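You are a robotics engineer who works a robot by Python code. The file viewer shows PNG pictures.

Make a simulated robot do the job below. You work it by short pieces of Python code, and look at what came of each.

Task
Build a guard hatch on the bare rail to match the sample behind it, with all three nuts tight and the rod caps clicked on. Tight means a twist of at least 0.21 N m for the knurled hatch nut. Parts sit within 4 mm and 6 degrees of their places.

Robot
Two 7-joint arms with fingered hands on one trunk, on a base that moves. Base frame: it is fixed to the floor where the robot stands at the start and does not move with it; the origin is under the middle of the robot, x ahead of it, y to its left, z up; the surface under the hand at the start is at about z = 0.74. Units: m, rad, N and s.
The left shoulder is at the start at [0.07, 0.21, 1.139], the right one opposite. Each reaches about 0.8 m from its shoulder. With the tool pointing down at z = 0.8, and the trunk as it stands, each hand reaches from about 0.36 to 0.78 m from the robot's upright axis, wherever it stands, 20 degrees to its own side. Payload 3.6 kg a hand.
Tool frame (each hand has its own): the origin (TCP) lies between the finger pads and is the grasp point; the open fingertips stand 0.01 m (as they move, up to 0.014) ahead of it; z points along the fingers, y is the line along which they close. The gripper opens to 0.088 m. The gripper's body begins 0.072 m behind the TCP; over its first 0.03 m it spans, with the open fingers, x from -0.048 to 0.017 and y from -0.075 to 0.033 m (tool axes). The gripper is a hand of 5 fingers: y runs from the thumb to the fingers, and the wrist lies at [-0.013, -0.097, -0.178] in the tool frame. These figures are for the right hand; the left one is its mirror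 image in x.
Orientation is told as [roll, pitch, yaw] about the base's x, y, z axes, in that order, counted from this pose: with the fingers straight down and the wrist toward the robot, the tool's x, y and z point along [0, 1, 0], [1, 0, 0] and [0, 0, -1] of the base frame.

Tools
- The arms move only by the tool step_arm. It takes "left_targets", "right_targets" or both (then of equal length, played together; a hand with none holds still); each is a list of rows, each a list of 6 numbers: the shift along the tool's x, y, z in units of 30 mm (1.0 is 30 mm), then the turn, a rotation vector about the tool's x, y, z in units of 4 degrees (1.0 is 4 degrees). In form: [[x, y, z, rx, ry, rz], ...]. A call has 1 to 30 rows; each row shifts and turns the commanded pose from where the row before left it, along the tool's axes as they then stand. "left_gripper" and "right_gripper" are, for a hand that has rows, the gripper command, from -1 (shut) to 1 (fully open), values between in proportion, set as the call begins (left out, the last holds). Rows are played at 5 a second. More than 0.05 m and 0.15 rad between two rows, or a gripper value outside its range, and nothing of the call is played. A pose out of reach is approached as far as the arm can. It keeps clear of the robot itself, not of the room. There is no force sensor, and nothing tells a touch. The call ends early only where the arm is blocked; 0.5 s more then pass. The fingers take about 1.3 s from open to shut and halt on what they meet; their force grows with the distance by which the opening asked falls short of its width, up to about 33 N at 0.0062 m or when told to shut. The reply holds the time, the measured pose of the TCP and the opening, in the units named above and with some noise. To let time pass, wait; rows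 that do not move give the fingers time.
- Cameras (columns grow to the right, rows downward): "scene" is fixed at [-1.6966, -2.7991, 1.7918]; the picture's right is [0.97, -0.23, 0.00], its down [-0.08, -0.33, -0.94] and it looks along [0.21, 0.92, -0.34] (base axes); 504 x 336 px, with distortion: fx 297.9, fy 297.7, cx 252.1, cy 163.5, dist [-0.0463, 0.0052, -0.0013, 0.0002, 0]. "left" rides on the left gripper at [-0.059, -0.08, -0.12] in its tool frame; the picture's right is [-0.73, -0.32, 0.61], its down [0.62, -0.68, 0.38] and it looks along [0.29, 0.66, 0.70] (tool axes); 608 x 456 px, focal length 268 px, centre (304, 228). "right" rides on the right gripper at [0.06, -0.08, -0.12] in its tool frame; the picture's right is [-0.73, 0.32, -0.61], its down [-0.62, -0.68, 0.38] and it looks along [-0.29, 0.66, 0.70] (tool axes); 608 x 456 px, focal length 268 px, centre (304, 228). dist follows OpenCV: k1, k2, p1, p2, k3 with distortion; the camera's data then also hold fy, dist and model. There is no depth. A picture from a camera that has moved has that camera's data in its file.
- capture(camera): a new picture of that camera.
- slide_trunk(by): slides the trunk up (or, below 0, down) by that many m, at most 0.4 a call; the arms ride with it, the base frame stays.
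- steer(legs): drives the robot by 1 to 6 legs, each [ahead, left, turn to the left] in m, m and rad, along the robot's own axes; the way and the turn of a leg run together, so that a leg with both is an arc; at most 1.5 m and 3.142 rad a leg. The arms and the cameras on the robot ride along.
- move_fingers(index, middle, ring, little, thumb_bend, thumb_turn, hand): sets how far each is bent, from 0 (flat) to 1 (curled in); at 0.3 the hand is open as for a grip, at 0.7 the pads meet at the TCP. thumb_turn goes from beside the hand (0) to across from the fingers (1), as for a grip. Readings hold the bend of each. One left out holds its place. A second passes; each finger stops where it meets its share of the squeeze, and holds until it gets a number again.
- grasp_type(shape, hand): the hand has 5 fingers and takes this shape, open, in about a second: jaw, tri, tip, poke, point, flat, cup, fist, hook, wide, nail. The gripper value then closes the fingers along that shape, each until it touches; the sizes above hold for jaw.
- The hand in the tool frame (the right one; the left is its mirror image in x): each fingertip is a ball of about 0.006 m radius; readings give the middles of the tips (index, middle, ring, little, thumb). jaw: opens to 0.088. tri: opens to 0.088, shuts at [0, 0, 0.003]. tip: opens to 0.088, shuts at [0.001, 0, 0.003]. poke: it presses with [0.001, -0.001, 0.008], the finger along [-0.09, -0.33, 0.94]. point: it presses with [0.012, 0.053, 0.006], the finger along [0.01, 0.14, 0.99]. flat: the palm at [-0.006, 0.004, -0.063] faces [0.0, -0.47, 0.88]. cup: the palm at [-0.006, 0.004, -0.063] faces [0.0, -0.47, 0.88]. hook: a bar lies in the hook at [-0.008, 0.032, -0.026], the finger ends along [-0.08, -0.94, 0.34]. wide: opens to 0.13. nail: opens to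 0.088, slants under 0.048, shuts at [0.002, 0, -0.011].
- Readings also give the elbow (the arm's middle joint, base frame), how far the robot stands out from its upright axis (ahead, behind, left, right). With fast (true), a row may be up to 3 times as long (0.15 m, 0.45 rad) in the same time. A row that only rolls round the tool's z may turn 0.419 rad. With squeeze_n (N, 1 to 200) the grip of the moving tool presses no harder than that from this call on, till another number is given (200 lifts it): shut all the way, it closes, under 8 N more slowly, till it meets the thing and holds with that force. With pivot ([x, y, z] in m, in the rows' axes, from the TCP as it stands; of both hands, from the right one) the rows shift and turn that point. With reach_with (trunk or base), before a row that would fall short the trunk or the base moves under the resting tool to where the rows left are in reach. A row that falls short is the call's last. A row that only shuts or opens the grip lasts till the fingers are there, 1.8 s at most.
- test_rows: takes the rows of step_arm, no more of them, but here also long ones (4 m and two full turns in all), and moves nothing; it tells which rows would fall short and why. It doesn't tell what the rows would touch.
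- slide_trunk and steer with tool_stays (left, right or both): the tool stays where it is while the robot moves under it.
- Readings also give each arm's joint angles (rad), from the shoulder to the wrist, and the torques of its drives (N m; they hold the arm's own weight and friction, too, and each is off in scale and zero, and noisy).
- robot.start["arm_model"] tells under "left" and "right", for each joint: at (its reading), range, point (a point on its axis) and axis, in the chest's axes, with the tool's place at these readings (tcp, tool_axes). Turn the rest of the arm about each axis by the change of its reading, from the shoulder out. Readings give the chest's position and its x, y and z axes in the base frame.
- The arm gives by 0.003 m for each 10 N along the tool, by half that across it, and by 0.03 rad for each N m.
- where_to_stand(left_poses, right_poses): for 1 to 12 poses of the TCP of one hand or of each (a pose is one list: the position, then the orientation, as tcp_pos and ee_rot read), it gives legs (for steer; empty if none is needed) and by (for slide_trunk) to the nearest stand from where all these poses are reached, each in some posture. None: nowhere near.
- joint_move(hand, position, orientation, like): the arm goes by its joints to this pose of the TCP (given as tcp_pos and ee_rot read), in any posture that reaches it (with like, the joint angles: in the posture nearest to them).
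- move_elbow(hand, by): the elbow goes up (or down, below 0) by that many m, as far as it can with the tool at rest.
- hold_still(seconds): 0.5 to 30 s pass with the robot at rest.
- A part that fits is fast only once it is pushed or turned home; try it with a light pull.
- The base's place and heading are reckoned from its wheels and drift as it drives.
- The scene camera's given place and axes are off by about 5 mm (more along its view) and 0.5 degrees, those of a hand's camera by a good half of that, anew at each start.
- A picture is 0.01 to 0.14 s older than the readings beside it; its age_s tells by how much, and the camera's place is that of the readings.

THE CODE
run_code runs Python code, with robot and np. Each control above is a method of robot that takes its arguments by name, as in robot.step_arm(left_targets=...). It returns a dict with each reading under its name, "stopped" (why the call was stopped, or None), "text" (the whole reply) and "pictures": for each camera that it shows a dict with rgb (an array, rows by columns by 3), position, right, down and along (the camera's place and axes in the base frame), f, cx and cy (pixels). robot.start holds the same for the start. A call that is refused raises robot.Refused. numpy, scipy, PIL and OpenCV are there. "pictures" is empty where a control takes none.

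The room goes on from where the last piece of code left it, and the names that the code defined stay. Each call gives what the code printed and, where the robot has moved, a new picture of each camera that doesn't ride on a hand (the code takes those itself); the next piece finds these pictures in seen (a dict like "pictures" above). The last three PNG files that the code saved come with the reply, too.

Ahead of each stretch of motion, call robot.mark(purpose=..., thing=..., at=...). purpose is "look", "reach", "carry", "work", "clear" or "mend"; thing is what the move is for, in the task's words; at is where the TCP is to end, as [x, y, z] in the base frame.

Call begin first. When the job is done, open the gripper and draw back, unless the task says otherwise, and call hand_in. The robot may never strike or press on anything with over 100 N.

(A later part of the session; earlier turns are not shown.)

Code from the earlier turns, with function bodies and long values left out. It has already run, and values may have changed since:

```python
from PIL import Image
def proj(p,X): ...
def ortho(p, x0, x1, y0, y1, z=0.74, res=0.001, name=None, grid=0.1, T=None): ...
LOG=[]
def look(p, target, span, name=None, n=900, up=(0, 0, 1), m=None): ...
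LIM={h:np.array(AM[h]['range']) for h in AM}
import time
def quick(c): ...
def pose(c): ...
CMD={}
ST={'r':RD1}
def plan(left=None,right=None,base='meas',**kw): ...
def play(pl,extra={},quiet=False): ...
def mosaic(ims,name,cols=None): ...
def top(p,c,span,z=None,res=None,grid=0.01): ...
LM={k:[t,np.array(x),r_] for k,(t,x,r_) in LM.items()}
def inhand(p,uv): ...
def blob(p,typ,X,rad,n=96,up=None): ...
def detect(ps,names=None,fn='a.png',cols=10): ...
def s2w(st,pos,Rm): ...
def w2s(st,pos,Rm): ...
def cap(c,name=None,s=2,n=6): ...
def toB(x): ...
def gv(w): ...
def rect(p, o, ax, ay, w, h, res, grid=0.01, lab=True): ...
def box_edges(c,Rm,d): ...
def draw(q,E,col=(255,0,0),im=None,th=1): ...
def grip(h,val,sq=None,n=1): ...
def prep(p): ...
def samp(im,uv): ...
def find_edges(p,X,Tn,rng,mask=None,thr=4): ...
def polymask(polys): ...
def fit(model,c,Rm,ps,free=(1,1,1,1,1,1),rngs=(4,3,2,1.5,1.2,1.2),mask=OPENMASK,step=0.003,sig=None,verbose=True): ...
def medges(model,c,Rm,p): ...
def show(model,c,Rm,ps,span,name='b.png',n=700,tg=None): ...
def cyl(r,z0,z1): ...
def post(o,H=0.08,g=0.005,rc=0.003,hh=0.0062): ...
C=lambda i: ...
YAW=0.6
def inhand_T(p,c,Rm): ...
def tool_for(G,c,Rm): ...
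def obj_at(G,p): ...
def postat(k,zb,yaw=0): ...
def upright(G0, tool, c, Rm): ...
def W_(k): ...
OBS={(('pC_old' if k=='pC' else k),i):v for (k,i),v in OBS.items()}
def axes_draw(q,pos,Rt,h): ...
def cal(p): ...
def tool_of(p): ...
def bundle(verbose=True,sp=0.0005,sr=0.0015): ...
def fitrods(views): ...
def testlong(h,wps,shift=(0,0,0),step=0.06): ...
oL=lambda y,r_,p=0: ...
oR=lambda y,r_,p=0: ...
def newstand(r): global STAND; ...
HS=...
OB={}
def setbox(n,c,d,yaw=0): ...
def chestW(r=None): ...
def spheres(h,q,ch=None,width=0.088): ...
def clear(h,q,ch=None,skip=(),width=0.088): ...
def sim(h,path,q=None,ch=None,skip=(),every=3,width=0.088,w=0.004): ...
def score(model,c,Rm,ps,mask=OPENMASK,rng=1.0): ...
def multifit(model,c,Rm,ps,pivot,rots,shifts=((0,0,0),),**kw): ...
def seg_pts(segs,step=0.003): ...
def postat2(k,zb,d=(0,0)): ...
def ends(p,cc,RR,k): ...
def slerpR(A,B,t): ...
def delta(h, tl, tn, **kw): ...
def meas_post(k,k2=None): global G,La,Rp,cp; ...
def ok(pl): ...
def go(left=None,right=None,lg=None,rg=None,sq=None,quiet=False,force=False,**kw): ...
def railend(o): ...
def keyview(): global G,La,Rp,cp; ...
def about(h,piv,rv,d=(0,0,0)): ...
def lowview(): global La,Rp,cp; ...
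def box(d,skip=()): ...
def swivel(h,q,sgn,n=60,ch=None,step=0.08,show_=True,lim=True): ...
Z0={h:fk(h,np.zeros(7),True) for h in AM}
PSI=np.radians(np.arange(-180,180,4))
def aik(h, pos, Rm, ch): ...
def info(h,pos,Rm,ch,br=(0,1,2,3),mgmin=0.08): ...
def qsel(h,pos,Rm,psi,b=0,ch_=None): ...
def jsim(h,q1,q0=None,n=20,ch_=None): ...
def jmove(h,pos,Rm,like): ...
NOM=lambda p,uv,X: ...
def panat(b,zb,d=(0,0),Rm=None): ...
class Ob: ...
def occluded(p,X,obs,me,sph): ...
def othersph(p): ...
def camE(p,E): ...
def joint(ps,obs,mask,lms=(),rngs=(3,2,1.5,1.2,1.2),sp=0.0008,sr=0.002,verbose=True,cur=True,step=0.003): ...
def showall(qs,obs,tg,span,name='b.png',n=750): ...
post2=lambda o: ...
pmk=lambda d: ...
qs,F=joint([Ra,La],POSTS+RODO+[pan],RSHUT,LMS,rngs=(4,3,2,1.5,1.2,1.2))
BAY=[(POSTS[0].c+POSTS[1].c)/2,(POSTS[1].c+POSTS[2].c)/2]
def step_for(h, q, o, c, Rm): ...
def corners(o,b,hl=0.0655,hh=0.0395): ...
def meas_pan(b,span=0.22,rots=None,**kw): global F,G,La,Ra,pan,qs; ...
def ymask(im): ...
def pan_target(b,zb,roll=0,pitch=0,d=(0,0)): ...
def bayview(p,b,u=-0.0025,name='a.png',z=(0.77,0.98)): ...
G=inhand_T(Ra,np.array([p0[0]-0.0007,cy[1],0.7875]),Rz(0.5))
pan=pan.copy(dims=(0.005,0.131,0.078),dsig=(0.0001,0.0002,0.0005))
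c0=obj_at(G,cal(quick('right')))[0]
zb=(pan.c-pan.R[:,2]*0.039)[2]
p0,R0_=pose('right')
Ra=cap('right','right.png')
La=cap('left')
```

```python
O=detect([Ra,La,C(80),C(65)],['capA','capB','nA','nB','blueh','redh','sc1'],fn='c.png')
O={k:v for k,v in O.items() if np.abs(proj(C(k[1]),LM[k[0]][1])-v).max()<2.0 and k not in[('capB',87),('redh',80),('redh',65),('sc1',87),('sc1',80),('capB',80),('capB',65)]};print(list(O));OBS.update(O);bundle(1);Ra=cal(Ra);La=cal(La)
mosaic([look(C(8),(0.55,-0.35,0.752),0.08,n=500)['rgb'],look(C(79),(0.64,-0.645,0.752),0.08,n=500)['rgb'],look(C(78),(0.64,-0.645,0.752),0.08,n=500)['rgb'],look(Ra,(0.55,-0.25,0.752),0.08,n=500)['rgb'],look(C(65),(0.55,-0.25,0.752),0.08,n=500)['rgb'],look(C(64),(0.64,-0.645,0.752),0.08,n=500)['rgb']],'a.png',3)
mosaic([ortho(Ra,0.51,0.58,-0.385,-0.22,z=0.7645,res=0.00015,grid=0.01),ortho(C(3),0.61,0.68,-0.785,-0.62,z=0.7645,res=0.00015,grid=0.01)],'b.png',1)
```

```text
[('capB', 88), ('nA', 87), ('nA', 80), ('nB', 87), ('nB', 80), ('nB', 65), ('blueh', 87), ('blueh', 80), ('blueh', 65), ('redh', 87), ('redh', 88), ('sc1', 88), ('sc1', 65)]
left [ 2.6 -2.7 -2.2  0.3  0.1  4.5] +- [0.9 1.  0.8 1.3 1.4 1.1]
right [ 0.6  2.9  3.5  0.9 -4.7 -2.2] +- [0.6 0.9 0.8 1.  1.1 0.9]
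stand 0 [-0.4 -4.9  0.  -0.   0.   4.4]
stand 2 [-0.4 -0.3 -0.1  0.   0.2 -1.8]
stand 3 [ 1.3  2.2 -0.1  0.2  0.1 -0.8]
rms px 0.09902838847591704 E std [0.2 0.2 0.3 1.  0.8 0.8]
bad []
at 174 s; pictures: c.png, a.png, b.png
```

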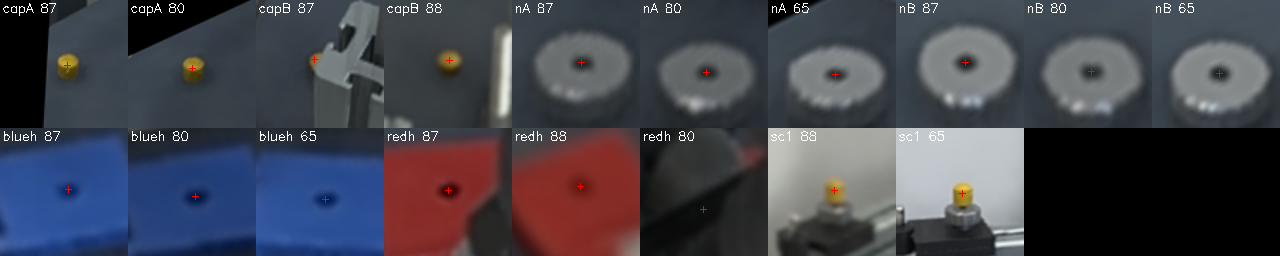

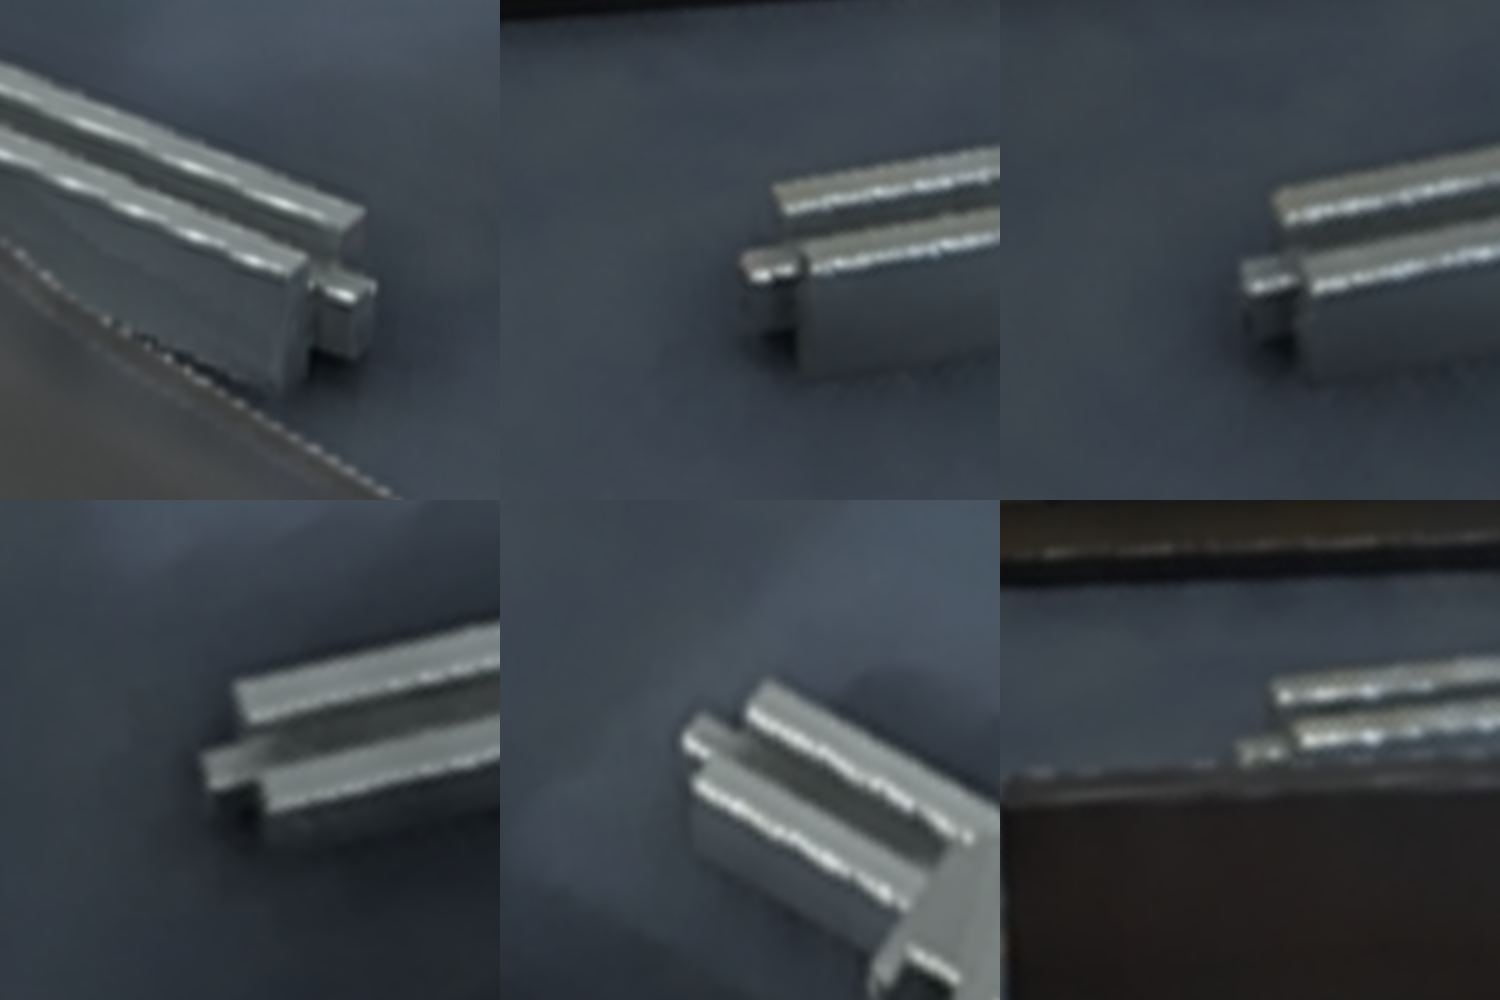

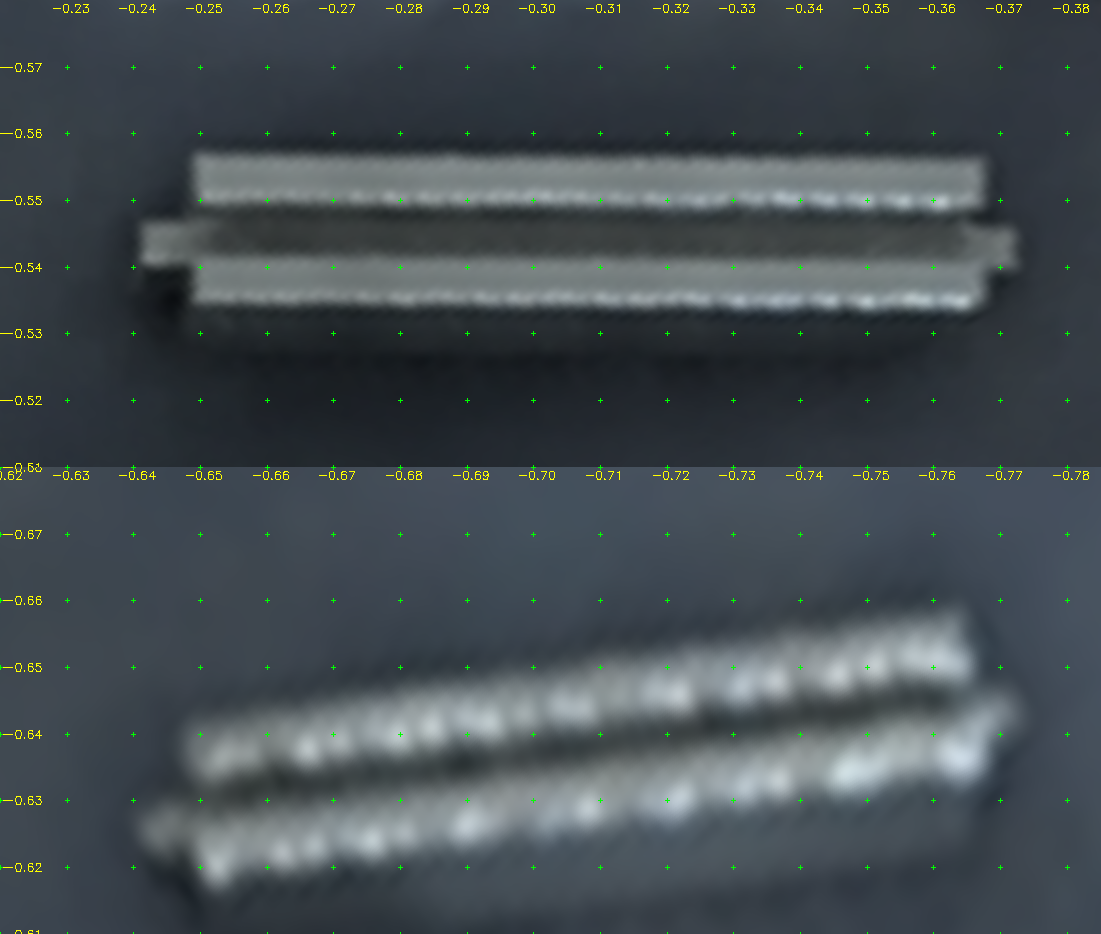

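```python
OB['rack']=(np.array([0.378,-0.675,0.785]),np.array([0.075,0.067,0.045]),np.eye(3))
def bestpsi(h,pos,Rm,ch_,br=(0,),mgmin=0.12,width=0.036,skip=(),stride=2):
    o=aik(h,pos,Rm,np.array(ch_))
    if o is None: return None
    Q,M,E,Wc=o;res=[]
    for b in br:
        for k in np.where(M[b]>mgmin)[0][::stride]:
            cl=clear(h,Q[b,k],(np.array(ch_),np.eye(3)),skip,width)[0];res.append((cl[0],int(np.degrees(PSI[k])),round(float(M[b,k]),2),cl[1:],b))
    return sorted(res,reverse=True) if res else None
B1=np.array([0.5455,-0.308,0.7555])
import itertools
t=time.time()
for chz,du in[(1.28,0),(1.33,0.05)]:
  c_=(0.030+du,-0.361,chz)
  for pit,rol,off in itertools.product((-10,-14,-18),(0,6,12),(0.0,-0.01)):
    Rm=oL(0,rol,pit);a=bestpsi('left',B1+[0,off,0],Rm,c_,stride=3);b=bestpsi('left',np.array([0.4455,-0.265+off,0.871]),Rm,c_,skip=('pan_k',),stride=3)
    print(chz,pit,rol,off,a[0] if a else None,'|',b[0] if b else None)
print(time.time()-t)
```

```text
1.28 -10 0 0.0 (-0.012, 128, 0.14, ('post2', 'wrist'), 0) | (0.013, 124, 0.14, ('post1', 'kn'), 0)
1.28 -10 0 -0.01 (-0.021, 128, 0.13, ('post2', 'wrist'), 0) | (0.023, 124, 0.15, ('post1', 'kn'), 0)
1.28 -10 6 0.0 (-0.004, 4, 0.35, ('post2', 'cam'), 0) | (0.004, 119, 0.19, ('post1', 'palm'), 0)
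1.28 -10 6 -0.01 (-0.005, 20, 0.39, ('post2', 'wrist'), 0) | (0.014, 119, 0.2, ('post1', 'palm'), 0)
1.28 -10 12 0.0 (-0.003, -20, 0.13, ('post2', 'cam'), 0) | (-0.005, 124, 0.12, ('post1', 'palm'), 0)
1.28 -10 12 -0.01 (-0.003, -8, 0.24, ('post2', 'cam'), 0) | (0.005, 116, 0.25, ('post1', 'palm'), 0)
1.28 -14 0 0.0 (-0.004, 128, 0.15, ('post2', 'wrist'), 0) | (0.014, 124, 0.16, ('post1', 'palm'), 0)
1.28 -14 0 -0.01 (-0.01, 128, 0.15, ('post2', 'wrist'), 0) | (0.023, 124, 0.16, ('post1', 'palm'), 0)
1.28 -14 6 0.0 (0.005, -4, 0.27, ('post1', 'fore'), 0) | (0.004, 119, 0.21, ('post1', 'palm'), 0)
1.28 -14 6 -0.01 (0.001, 8, 0.33, ('post2', 'wrist'), 0) | (0.014, 124, 0.15, ('post1', 'palm'), 0)
1.28 -14 12 0.0 (0.001, -20, 0.13, ('post1', 'fore'), 0) | (-0.005, 119, 0.2, ('post1', 'palm'), 0)
1.28 -14 12 -0.01 (0.007, -20, 0.12, ('post2', 'cam'), 0) | (0.005, 119, 0.2, ('post1', 'palm'), 0)
1.28 -18 0 0.0 (0.002, 128, 0.16, ('rod1', 'fore'), 0) | (0.013, 119, 0.23, ('post1', 'palm'), 0)
1.28 -18 0 -0.01 (0.002, 128, 0.16, ('post2', 'wrist'), 0) | (0.02, 124, 0.18, ('rod2', 'cam'), 0)
1.28 -18 6 0.0 (0.007, -16, 0.15, ('post2', 'fore'), 0) | (0.004, 124, 0.16, ('post1', 'palm'), 0)
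1.28 -18 6 -0.01 (0.004, 8, 0.28, ('post1', 'fore'), 0) | (0.014, 124, 0.17, ('post1', 'palm'), 0)
1.28 -18 12 0.0 (0.002, -20, 0.13, ('post1', 'fore'), 0) | (-0.005, 124, 0.15, ('post1', 'palm'), 0)
1.28 -18 12 -0.01 (0.009, -20, 0.12, ('post1', 'fore'), 0) | (0.005, 124, 0.16, ('post1', 'palm'), 0)
1.33 -10 0 0.0 (-0.012, 124, 0.14, ('post2', 'wrist'), 0) | (0.013, 116, 0.18, ('post1', 'kn'), 0)
1.33 -10 0 -0.01 (-0.021, 124, 0.13, ('post2', 'wrist'), 0) | (0.023, 119, 0.12, ('post1', 'kn'), 0)
1.33 -10 6 0.0 (-0.004, 16, 0.48, ('post1', 'fore'), 0) | (0.005, -24, 0.14, ('post1', 'palm'), 0)
1.33 -10 6 -0.01 (-0.005, 28, 0.5, ('post1', 'fore'), 0) | (0.015, -24, 0.14, ('post1', 'palm'), 0)
1.33 -10 12 0.0 (-0.003, -24, 0.13, ('post2', 'cam'), 0) | (-0.004, 24, 0.17, ('post1', 'palm'), 0)
1.33 -10 12 -0.01 (-0.003, 0, 0.35, ('post1', 'fore'), 0) | (0.006, 24, 0.17, ('post1', 'palm'), 0)
1.33 -14 0 0.0 (-0.004, 124, 0.15, ('post2', 'wrist'), 0) | (0.014, 116, 0.2, ('post1', 'palm'), 0)
1.33 -14 0 -0.01 (-0.01, 124, 0.14, ('post2', 'wrist'), 0) | (0.023, 119, 0.14, ('post1', 'palm'), 0)
1.33 -14 6 0.0 (0.006, -8, 0.26, ('post2', 'cam'), 0) | (0.004, 119, 0.14, ('post1', 'palm'), 0)
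1.33 -14 6 -0.01 (0.001, 16, 0.45, ('post1', 'fore'), 0) | (0.014, 112, 0.26, ('post1', 'palm'), 0)
1.33 -14 12 0.0 (0.003, -24, 0.12, ('post1', 'fore'), 0) | (-0.005, 116, 0.21, ('post1', 'palm'), 0)
1.33 -14 12 -0.01 (0.007, -20, 0.16, ('post2', 'cam'), 0) | (0.005, 119, 0.14, ('post1', 'palm'), 0)
1.33 -18 0 0.0 (0.007, 124, 0.17, ('post2', 'wrist'), 0) | (0.013, 116, 0.22, ('post1', 'palm'), 0)
1.33 -18 0 -0.01 (0.002, 124, 0.16, ('post2', 'wrist'), 0) | (0.02, 92, 0.22, ('rod2', 'cam'), 0)
1.33 -18 6 0.0 (0.01, -8, 0.25, ('post1', 'fore'), 0) | (0.004, 112, 0.28, ('post1', 'palm'), 0)
1.33 -18 6 -0.01 (0.005, 4, 0.34, ('post2', 'fore'), 0) | (0.014, 112, 0.28, ('post1', 'palm'), 0)
1.33 -18 12 0.0 (0.003, -20, 0.16, ('post1', 'fore'), 0) | (-0.005, 119, 0.16, ('post1', 'palm'), 0)
1.33 -18 12 -0.01 (0.011, -20, 0.15, ('post1', 'fore'), 0) | (0.005, 119, 0.16, ('post1', 'palm'), 0)
0.7619493007659912
at 174 s; pictures: none, as the robot has not moved
```

```python
import inspect
pl_=cap('left','a.png'); pr_=cap('right','b.png')
s=robot.capture(camera='scene')
from PIL import Image
im=Image.fromarray(s['pictures']['scene']['rgb'] if 'pictures' in s else s['rgb'])
im.resize((1512,1008),Image.LANCZOS).save('c.png')
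```

```text
at 174 s; pictures: a.png, b.png, c.png
```

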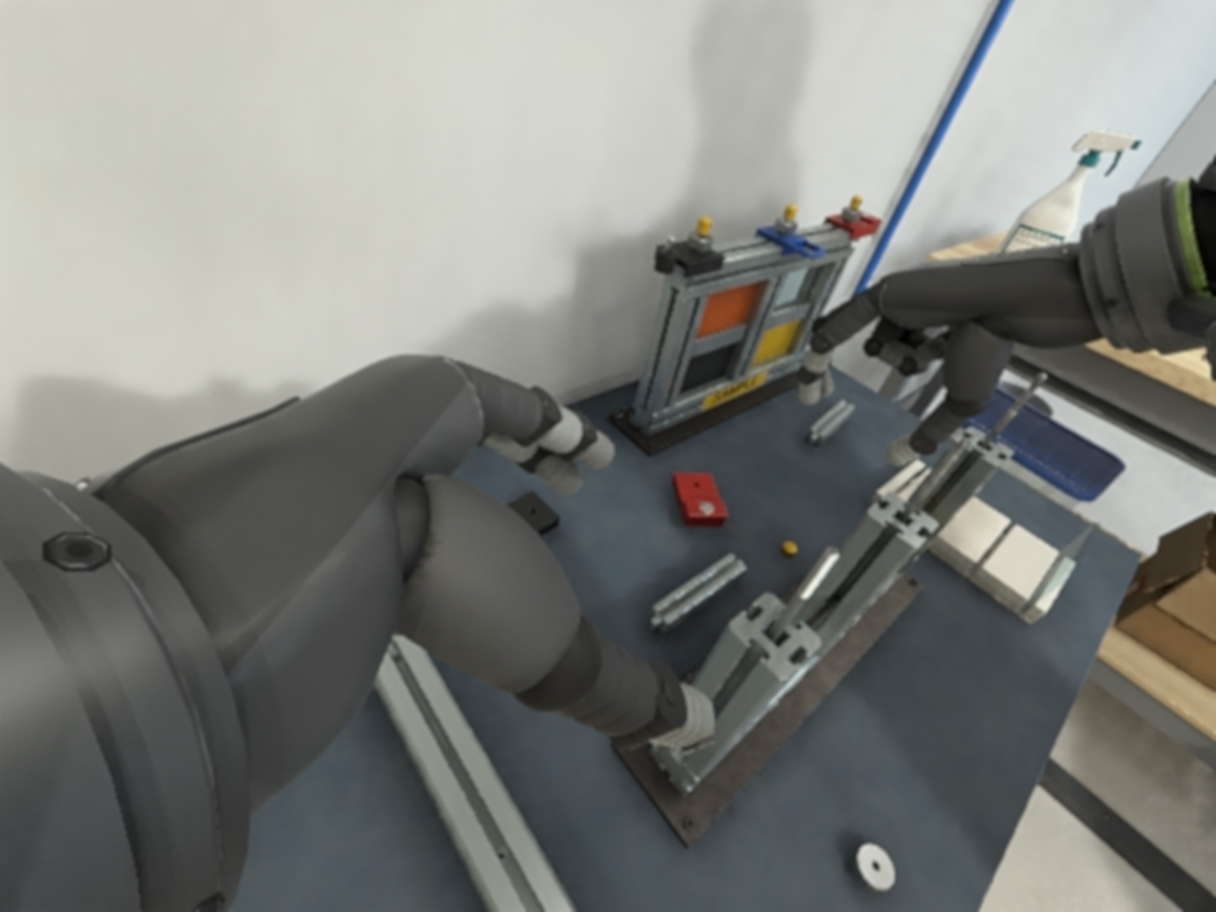

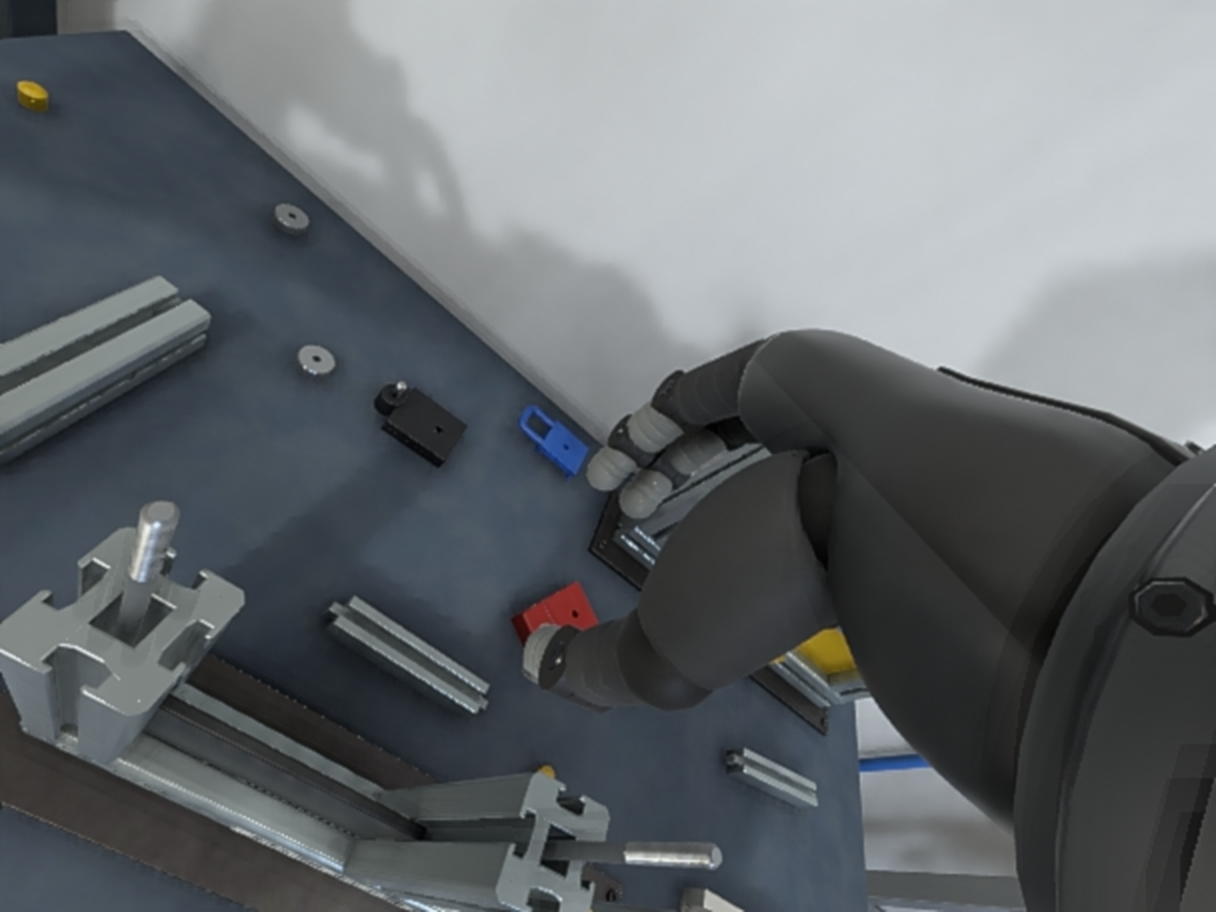

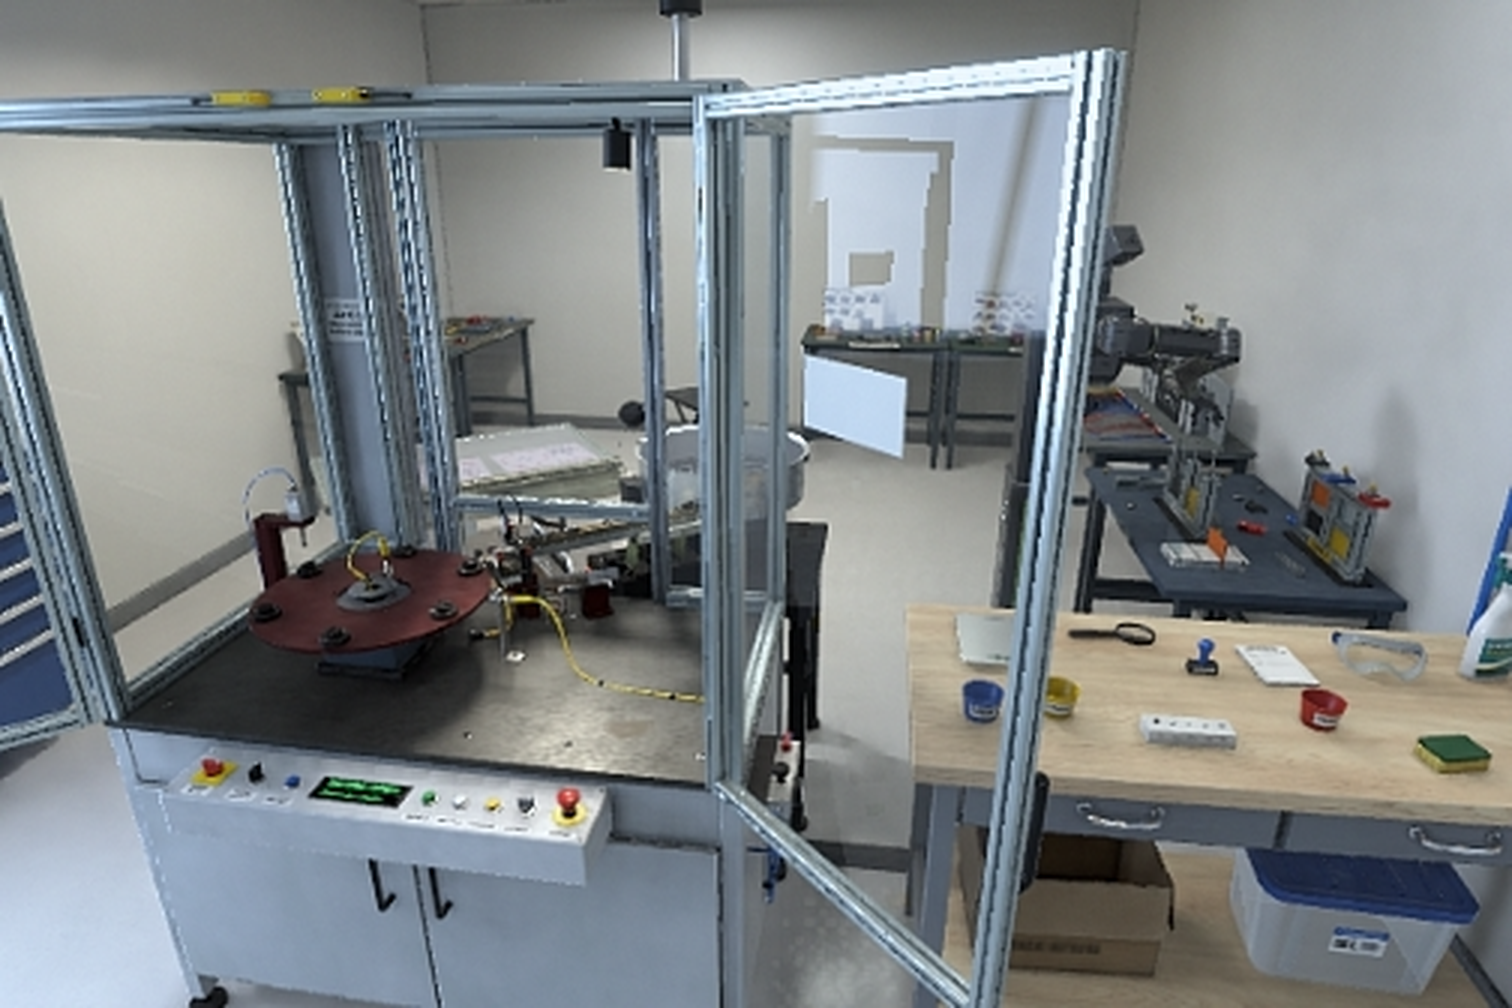

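```python
print(LIM['left'].round(2).tolist());print(LIM['right'].round(2).tolist());print(HS)
print(chestW())
import itertools,time
CB1=np.array([0.5455,-0.308,0.7545])
t0=time.time();res=[]
for h in('left','right'):
  o=oL if h=='left' else oR
  for cu,cv,cz in itertools.product((0.03,0.11),(-0.5,-0.362,-0.22),(1.2,1.3,1.37,1.44)):
    for yaw,pitch,roll in itertools.product((180,),(-12,0,12),(-20,0,20,40)):
        Rm=o(yaw,roll,pitch)
        b=bestpsi(h,CB1,Rm,(cu,cv,cz),br=(0,1,2,3),stride=4,width=0.04)
        if b: res.append((b[0][0],h,(cu,cv,cz),(yaw,roll,pitch),b[0][1:]))
res.sort(reverse=True)
for r_ in res[:25]: print(r_)
print(time.time()-t0,len(res))
```

```text
[[-1.15, 2.97], [-0.4, 2.57], [-2.57, 2.57], [0.03, 2.51], [-2.86, 2.86], [-1.41, 1.41], [-3.0, 3.0]]
[[-1.15, 2.97], [-0.4, 2.57], [-2.57, 2.57], [0.03, 2.51], [-2.86, 2.86], [-1.41, 1.41], [-3.0, 3.0]]
[((-0.013, -0.097, -0.178), 0.046, 'wrist'), ((-0.013, -0.064, -0.134), 0.037, 'ring'), ((0.06, -0.087, -0.128), 0.021, 'cam'), ((0.035, -0.08, -0.135), 0.018, 'cam'), ((-0.013, -0.038, -0.098), 0.028, 'palm'), ((0.0, -0.01, -0.085), 0.019, 'palm'), ((-0.028, -0.01, -0.085), 0.019, 'palm'), ((0.003, 0.014, -0.065), 0.014, 'kn'), ((-0.033, 0.012, -0.068), 0.014, 'kn'), ((0.003, -0.03, -0.06), 0.015, 'th')]
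(array([ 0.0318, -0.3583,  1.3743]), array([[ 1.    ,  0.0014,  0.0024],
       [-0.0014,  1.    ,  0.0016],
       [-0.0024, -0.0016,  1.    ]]))
(0.048, 'right', (0.11, -0.22, 1.2), (180, 0, 0), (132, 0.13, ('rail', 'fing'), 1))
(0.048, 'right', (0.11, -0.22, 1.2), (180, -20, 0), (132, 0.17, ('rail', 'fing'), 1))
(0.048, 'left', (0.11, -0.5, 1.2), (180, 0, 0), (132, 0.12, ('rail', 'fing'), 1))
(0.042, 'left', (0.11, -0.362, 1.2), (180, -20, 0), (128, 0.22, ('rod1', 'fore'), 1))
(0.041, 'right', (0.11, -0.22, 1.3), (180, -20, -12), (124, 0.28, ('post2', 'kn'), 1))
(0.041, 'right', (0.11, -0.22, 1.2), (180, 0, -12), (119, 0.31, ('post2', 'kn'), 1))
(0.041, 'right', (0.11, -0.362, 1.2), (180, -20, -12), (128, 0.19, ('post2', 'kn'), 1))
(0.041, 'left', (0.11, -0.362, 1.3), (180, 0, -12), (124, 0.21, ('post2', 'kn'), 1))
(0.041, 'left', (0.11, -0.5, 1.3), (180, 0, -12), (128, 0.24, ('post2', 'kn'), 1))
(0.041, 'left', (0.11, -0.5, 1.2), (180, 0, -12), (124, 0.27, ('post2', 'kn'), 1))
(0.04, 'left', (0.11, -0.22, 1.2), (180, -20, -12), (124, 0.24, ('post2', 'kn'), 1))
(0.04, 'left', (0.11, -0.362, 1.2), (180, 20, -12), (132, 0.12, ('post2', 'kn'), 1))
(0.04, 'left', (0.11, -0.362, 1.2), (180, 0, -12), (119, 0.3, ('rod1', 'fore'), 1))
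(0.04, 'left', (0.11, -0.362, 1.2), (180, -20, -12), (132, 0.14, ('post2', 'kn'), 1))
(0.04, 'left', (0.11, -0.5, 1.3), (180, -20, -12), (-132, 0.12, ('post2', 'kn'), 1))
(0.04, 'left', (0.11, -0.5, 1.2), (180, 20, -12), (124, 0.13, ('post2', 'kn'), 1))
(0.039, 'right', (0.11, -0.22, 1.3), (180, 0, -12), (124, 0.24, ('rod2', 'fore'), 1))
(0.037, 'right', (0.11, -0.362, 1.2), (180, 0, -12), (119, 0.21, ('rod3', 'fore'), 1))
(0.036, 'right', (0.11, -0.22, 1.2), (180, 20, -12), (128, 0.13, ('rod2', 'fore'), 1))
(0.036, 'right', (0.11, -0.22, 1.2), (180, -20, -12), (119, 0.33, ('rod3', 'fore'), 1))
(0.035, 'left', (0.11, -0.5, 1.3), (180, 20, -12), (132, 0.13, ('rod2', 'fore'), 1))
(0.034, 'left', (0.11, -0.5, 1.2), (180, -20, -12), (132, 0.14, ('rod1', 'fore'), 1))
(0.032, 'right', (0.11, -0.362, 1.3), (180, -20, -12), (119, 0.18, ('rod3', 'fore'), 1))
(0.032, 'left', (0.11, -0.362, 1.3), (180, -20, -12), (119, 0.32, ('rod1', 'fore'), 1))
(0.031, 'right', (0.03, -0.22, 1.2), (180, -20, -12), (124, 0.21, ('rod2', 'fore'), 1))
0.2599623203277588 32
at 174 s; pictures: none, as the robot has not moved
```

```python
t0=time.time();res=[]
for h in('left','right'):
  o=oL if h=='left' else oR
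  for cu,cv,cz in itertools.product((0.03,0.08,0.12),(-0.62,-0.5,-0.42,-0.362,-0.28,-0.2),(1.2,1.26,1.32,1.38,1.44)):
    for yaw,pitch,roll,dv in itertools.product((0,),(-12,-16,-20),(-20,-10,0,10,20),(-0.02,0,0.02)):
        Rm=o(yaw,roll,pitch)
        b=bestpsi(h,CB1+[0,dv,0.002],Rm,(cu,cv,cz),br=(0,),stride=4,width=0.036)
        if b: res.append((b[0][0],h,(cu,cv,cz),(yaw,roll,pitch,dv),b[0][1:]))
res.sort(reverse=True)
for pt in(-12,-16,-20):
    for h in('left','right'):
        for r_ in [x for x in res if x[3][2]==pt and x[1]==h][:7]: print(r_)
print(time.time()-t0,len(res))
```

```text
(0.004, 'left', (0.12, -0.5, 1.44), (0, 20, -12, -0.02), (-100, 0.15, ('post2', 'cam'), 0))
(0.004, 'left', (0.08, -0.5, 1.38), (0, 20, -12, -0.02), (-132, 0.14, ('post2', 'cam'), 0))
(0.004, 'left', (0.08, -0.62, 1.38), (0, 20, -12, -0.02), (152, 0.14, ('post2', 'cam'), 0))
(0.004, 'left', (0.03, -0.42, 1.38), (0, 20, -12, -0.02), (-140, 0.13, ('post2', 'cam'), 0))
(0.004, 'left', (0.03, -0.5, 1.38), (0, 20, -12, -0.02), (-104, 0.19, ('post2', 'cam'), 0))
(0.004, 'left', (0.03, -0.62, 1.32), (0, 20, -12, -0.02), (144, 0.15, ('post1', 'fore'), 0))
(0.003, 'left', (0.12, -0.42, 1.44), (0, 20, -12, -0.02), (-32, 0.2, ('post2', 'cam'), 0))
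(-0.001, 'right', (0.12, -0.2, 1.44), (0, -10, -12, 0.02), (-16, 0.2, ('post1', 'cam'), 0))
(-0.001, 'right', (0.12, -0.2, 1.38), (0, -10, -12, 0.02), (-24, 0.15, ('post1', 'cam'), 0))
(-0.001, 'right', (0.12, -0.2, 1.32), (0, -10, -12, 0.02), (-24, 0.13, ('post1', 'cam'), 0))
(-0.001, 'right', (0.08, -0.2, 1.38), (0, -10, -12, 0.02), (-8, 0.24, ('post1', 'cam'), 0))
(-0.001, 'right', (0.03, -0.2, 1.38), (0, -10, -12, 0.02), (20, 0.29, ('post1', 'cam'), 0))
(-0.001, 'right', (0.03, -0.2, 1.32), (0, -10, -12, 0.02), (-20, 0.12, ('post1', 'cam'), 0))
(-0.002, 'right', (0.08, -0.2, 1.32), (0, -10, -12, 0.02), (-20, 0.14, ('post2', 'fore'), 0))
(0.015, 'left', (0.12, -0.5, 1.44), (0, 20, -16, -0.02), (-132, 0.16, ('post1', 'wrist'), 0))
(0.014, 'left', (0.12, -0.5, 1.44), (0, 10, -16, 0), (132, 0.29, ('post2', 'cam'), 0))
(0.014, 'left', (0.03, -0.5, 1.38), (0, 10, -16, 0), (136, 0.21, ('post2', 'cam'), 0))
(0.013, 'left', (0.12, -0.42, 1.44), (0, 20, -16, -0.02), (-144, 0.13, ('post1', 'fore'), 0))
(0.013, 'left', (0.12, -0.42, 1.44), (0, 10, -16, 0), (-44, 0.12, ('post2', 'cam'), 0))
(0.013, 'left', (0.12, -0.62, 1.44), (0, 10, -16, 0), (119, 0.25, ('post2', 'cam'), 0))
(0.013, 'left', (0.12, -0.62, 1.38), (0, 10, -16, 0), (136, 0.4, ('post2', 'cam'), 0))
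(0.006, 'right', (0.08, -0.2, 1.38), (0, -10, -16, 0.02), (-24, 0.12, ('post2', 'fore'), 0))
(0.005, 'right', (0.12, -0.2, 1.38), (0, -10, -16, 0.02), (-24, 0.14, ('post2', 'fore'), 0))
(0.004, 'right', (0.12, -0.2, 1.44), (0, -10, -16, 0.02), (-32, 0.12, ('rod2', 'fore'), 0))
(0.004, 'right', (0.12, -0.2, 1.38), (0, 20, -16, -0.02), (128, 0.24, ('post2', 'wrist'), 0))
(0.004, 'right', (0.12, -0.2, 1.38), (0, -20, -16, 0.02), (12, 0.36, ('post1', 'wrist'), 0))
(0.004, 'right', (0.12, -0.2, 1.38), (0, -20, -16, 0), (-8, 0.26, ('post1', 'cam'), 0))
(0.004, 'right', (0.12, -0.2, 1.2), (0, -20, -16, 0.02), (128, 0.12, ('post1', 'wrist'), 0))
(0.025, 'left', (0.12, -0.5, 1.44), (0, 10, -20, 0), (140, 0.15, ('post2', 'cam'), 0))
(0.024, 'left', (0.12, -0.62, 1.38), (0, 10, -20, 0), (136, 0.39, ('post2', 'cam'), 0))
(0.024, 'left', (0.08, -0.62, 1.38), (0, 10, -20, 0), (132, 0.47, ('post2', 'cam'), 0))
(0.024, 'left', (0.03, -0.42, 1.38), (0, 10, -20, 0), (-144, 0.13, ('post1', 'fore'), 0))
(0.024, 'left', (0.03, -0.62, 1.32), (0, 10, -20, 0), (144, 0.15, ('post2', 'cam'), 0))
(0.023, 'left', (0.03, -0.5, 1.38), (0, 10, -20, 0), (136, 0.22, ('post1', 'fore'), 0))
(0.022, 'left', (0.12, -0.42, 1.44), (0, 10, -20, 0), (-32, 0.19, ('post2', 'fore'), 0))
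(0.013, 'right', (0.12, -0.2, 1.38), (0, 20, -20, -0.02), (128, 0.25, ('post2', 'wrist'), 0))
(0.013, 'right', (0.12, -0.2, 1.2), (0, -20, -20, 0.02), (124, 0.19, ('post1', 'cam'), 0))
(0.013, 'right', (0.08, -0.2, 1.32), (0, 20, -20, -0.02), (132, 0.16, ('post2', 'wrist'), 0))
(0.013, 'right', (0.08, -0.28, 1.38), (0, 20, -20, -0.02), (128, 0.16, ('post2', 'wrist'), 0))
(0.012, 'right', (0.12, -0.2, 1.38), (0, -20, -20, 0), (-24, 0.12, ('post1', 'cam'), 0))
(0.012, 'right', (0.12, -0.28, 1.2), (0, -10, -20, 0.02), (128, 0.16, ('rod2', 'fore'), 0))
(0.012, 'right', (0.08, -0.2, 1.38), (0, -20, -20, 0), (-20, 0.14, ('post1', 'cam'), 0))
44.433722257614136 4749
at 174 s; pictures: none, as the robot has not moved
```

```python
CB2=np.array([0.638,-0.7075,0.7545])
for ch_ in((0.03,-0.36,1.37),(0.03,-0.36,1.33),(0.03,-0.36,1.30),(0.03,-0.36,1.27),(0.08,-0.36,1.37),(0.08,-0.36,1.33),(0.11,-0.36,1.37),(0.11,-0.36,1.33)):
    print(ch_)
    for pt in(0,5,10):
        print('  pick2',pt,info('right',CB2,oR(8,0,pt),np.array(ch_),br=(0,)),'| bay lo',info('right',np.array([0.446,-0.425,0.871]),oR(0,0,pt),np.array(ch_),br=(0,)),'| hover',info('right',np.array([0.446,-0.425,0.98]),oR(0,0,pt),np.array(ch_),br=(0,)),'| over',info('right',np.array([0.50,-0.50,1.05]),oR(0,0,pt),np.array(ch_),br=(0,)))
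print(Z0['left'][2].round(3))
```

```text
(0.03, -0.36, 1.37)
  pick2 0 too far/near | bay lo  b0 psi -28..119 best -4 m0.37 | hover  b0 psi -24..128 best 116 m0.19 | over  b0 psi 84..128 best 112 m0.33
  pick2 5 too far/near | bay lo  b0 psi -32..119 best 0 m0.45 | hover  b0 psi -24..124 best -20 m0.19 | over  b0 psi 84..124 best 112 m0.27
  pick2 10 too far/near | bay lo  b0 psi -32..116 best 4 m0.52 | hover  b0 psi -28..20 best -16 m0.28 | over  b0 psi -20..124 best 116 m0.23
(0.03, -0.36, 1.33)
  pick2 0 too far/near | bay lo  b0 psi -28..124 best -12 m0.28 | hover  b0 psi 108..128 best 119 m0.19 | over  b0 psi 92..128 best 112 m0.31
  pick2 5 too far/near | bay lo  b0 psi -28..119 best -8 m0.37 | hover  b0 psi -24..128 best 124 m0.13 | over  b0 psi 92..124 best 116 m0.28
  pick2 10 too far/near | bay lo  b0 psi -32..119 best -4 m0.45 | hover  b0 psi -24..-4 best -20 m0.19 | over  b0 psi 92..124 best 116 m0.23
(0.03, -0.36, 1.3)
  pick2 0 too far/near | bay lo  b0 psi -24..124 best 116 m0.21 | hover  b0 psi 112..132 best 124 m0.20 | over  b0 psi 96..128 best 112 m0.29
  pick2 5  b0 psi -128..152 best -108 m0.40 | bay lo  b0 psi -28..124 best -12 m0.29 | hover  b0 psi 119..132 best 128 m0.14 | over  b0 psi 96..128 best 112 m0.25
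  pick2 10  b0 psi -128..152 best -104 m0.46 | bay lo  b0 psi -28..48 best -8 m0.38 | hover  b0 psi -24..-20 best -24 m0.11 | over  b0 psi 100..124 best 116 m0.21
(0.03, -0.36, 1.27)
  pick2 0  b0 psi -132..148 best 8 m0.64 | bay lo  b0 psi -24..124 best 116 m0.19 | hover  b0 psi 112..136 best 124 m0.22 | over  b0 psi 96..128 best 112 m0.27
  pick2 5  b0 psi -132..148 best 20 m0.71 | bay lo  b0 psi -28..124 best -16 m0.22 | hover  b0 psi 119..136 best 128 m0.17 | over  b0 psi 100..128 best 112 m0.22
  pick2 10  b0 psi -128..148 best 28 m0.75 | bay lo  b0 psi -28..24 best -12 m0.31 | hover  b0 psi 132..132 best 132 m0.09 | over  b0 psi 100..128 best 112 m0.18
(0.08, -0.36, 1.37)
  pick2 0 too far/near | bay lo  b0 psi -36..116 best -12 m0.40 | hover  b0 psi -28..124 best -28 m0.14 | over  b0 psi 96..124 best 112 m0.21
  pick2 5 too far/near | bay lo  b0 psi -36..68 best -8 m0.48 | hover  b0 psi -32..-4 best -24 m0.23 | over  b0 psi 100..124 best 116 m0.17
  pick2 10 too far/near | bay lo  b0 psi -40..59 best -4 m0.53 | hover  b0 psi -36..12 best -20 m0.29 | over  b0 psi -20..119 best 119 m0.11
(0.08, -0.36, 1.33)
  pick2 0  b0 psi -128..152 best 8 m0.62 | bay lo  b0 psi -32..116 best -16 m0.30 | hover  b0 psi 124..128 best 124 m0.10 | over  b0 psi 100..124 best 108 m0.15
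  pick2 5  b0 psi -128..152 best 16 m0.66 | bay lo  b0 psi -36..40 best -12 m0.38 | hover  b0 psi -32..-24 best -28 m0.13 | over  b0 psi 104..124 best 108 m0.11
  pick2 10  b0 psi -124..152 best 20 m0.67 | bay lo  b0 psi -40..44 best -12 m0.46 | hover  b0 psi -32..-8 best -28 m0.18 | over  b0 psi 116..124 best 116 m0.08
(0.11, -0.36, 1.37)
  pick2 0  b0 psi -124..156 best -100 m0.46 | bay lo  b0 psi -40..52 best -16 m0.42 | hover  b0 psi -36..-20 best -28 m0.15 | over  b0 psi 104..119 best 112 m0.12
  pick2 5  b0 psi -124..156 best -28 m0.49 | bay lo  b0 psi -44..48 best -12 m0.49 | hover  b0 psi -40..-4 best -28 m0.23 | over  b0 psi 116..119 best 119 m0.09
  pick2 10  b0 psi -119..156 best -28 m0.48 | bay lo  b0 psi -44..48 best -12 m0.54 | hover  b0 psi -40..8 best -32 m0.23 | over none 0.07
(0.11, -0.36, 1.33)
  pick2 0  b0 psi -128..136 best 44 m0.85 | bay lo  b0 psi -36..20 best -20 m0.32 | hover none 0.05 | over none 0.05
  pick2 5  b0 psi -124..132 best 48 m0.87 | bay lo  b0 psi -40..28 best -16 m0.40 | hover  b0 psi -36..-24 best -32 m0.12 | over none 0.01
  pick2 10  b0 psi -124..128 best 48 m0.88 | bay lo  b0 psi -44..32 best -16 m0.45 | hover  b0 psi -40..-8 best -36 m0.12 | over none -0.01
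[[ 0.068  0.144  0.   ]
 [ 0.068  0.212 -0.   ]
 [ 0.068  0.212 -0.092]
 [ 0.098  0.211 -0.307]
 [ 0.069  0.211 -0.4  ]
 [ 0.069  0.211 -0.598]
 [ 0.069  0.211 -0.653]]
at 174 s; pictures: none, as the robot has not moved
```

```python
r=ST['r'];print([k for k in r.keys()]);print(r['text'][:3000]);print([k for k in robot.start.keys()])
```

```text
['stopped', 'text', 'time_s', 'left_tcp_pos', 'left_ee_rot', 'left_width', 'left_shape', 'left_bend', 'left_fingertips', 'left_joint angles', 'left_joint torques', 'left_elbow', 'right_tcp_pos', 'right_ee_rot', 'right_width', 'right_shape', 'right_bend', 'right_fingertips', 'right_joint angles', 'right_joint torques', 'right_elbow', "right joints allow a turn about the tool's z of", 'trunk travel left (down, up)', 'robot x, y, heading', 'stands out', 'chest position', 'chest axes', 'pictures']
time_s: 173.9
left_tcp_pos: [0.4148, -0.2259, 1.0797]
left_ee_rot: [-0.871, -0.002, -0.724]
left_width: 0.0757
left_shape: tri
left_bend: [0.35, 0.36, 0.95, 0.96, 0.36, 0.98]
left_fingertips: [[-0.0076, 0.0434, 0.0039], [0.0067, 0.0432, 0.0029], [0.021, -0.0058, -0.0468], [0.0297, -0.0067, -0.0522], [0.0003, -0.0448, 0.0033]]
left_joint angles: [0.086, 1.138, -0.276, 1.606, 2.154, -1.002, -0.295]
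left_joint torques: [6.81, 10.34, 4.02, 1.25, 0.5, 0.16, -0.15]
left_elbow: [0.1718, 0.0657, 1.2411]
right_tcp_pos: [0.3568, -0.4296, 1.0406]
right_ee_rot: [-0.001, -0.093, -0.363]
right_width: 0.0445
right_shape: tri
right_bend: [0.5, 0.5, 0.95, 0.97, 0.5, 1.0]
right_fingertips: [[0.0065, 0.0277, 0.0026], [-0.0061, 0.0282, 0.0032], [-0.0212, -0.0059, -0.0466], [-0.0313, -0.0062, -0.0517], [-0.0001, -0.0292, 0.0017]]
right_joint angles: [1.532, -0.023, -2.075, 1.735, 0.698, -1.353, 2.059]
right_joint torques: [12.01, -0.47, 5.69, -0.36, -0.65, -0.4, 0.31]
right_elbow: [0.1779, -0.6471, 1.3494]
right joints allow a turn about the tool's z of: [0.873, -2.967]
trunk travel left (down, up): [-0.905, 0.035]
robot x, y, heading: [-0.1052, -0.348, -0.37]
stands out: [0.515, 0.267, 0.556, 0.271]
chest position: [-0.1027, -0.3467, 1.3744]
chest axes: [[0.9315, -0.3638, -0.0023], [0.3638, 0.9315, -0.0018], [0.0028, 0.0008, 1.0]]
['stopped', 'text', 'time_s', 'left_tcp_pos', 'left_ee_rot', 'left_width', 'left_shape', 'left_bend', 'left_fingertips', 'left_joint angles', 'left_joint torques', 'left_elbow', 'right_tcp_pos', 'right_ee_rot', 'right_width', 'right_shape', 'right_bend', 'right_fingertips', 'right_joint angles', 'right_joint torques', 'right_elbow', 'trunk travel left (down, up)', 'robot x, y, heading', 'stands out', 'chest position', 'chest axes', 'pictures', 'arm_model']
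at 174 s; pictures: none, as the robot has not moved
```

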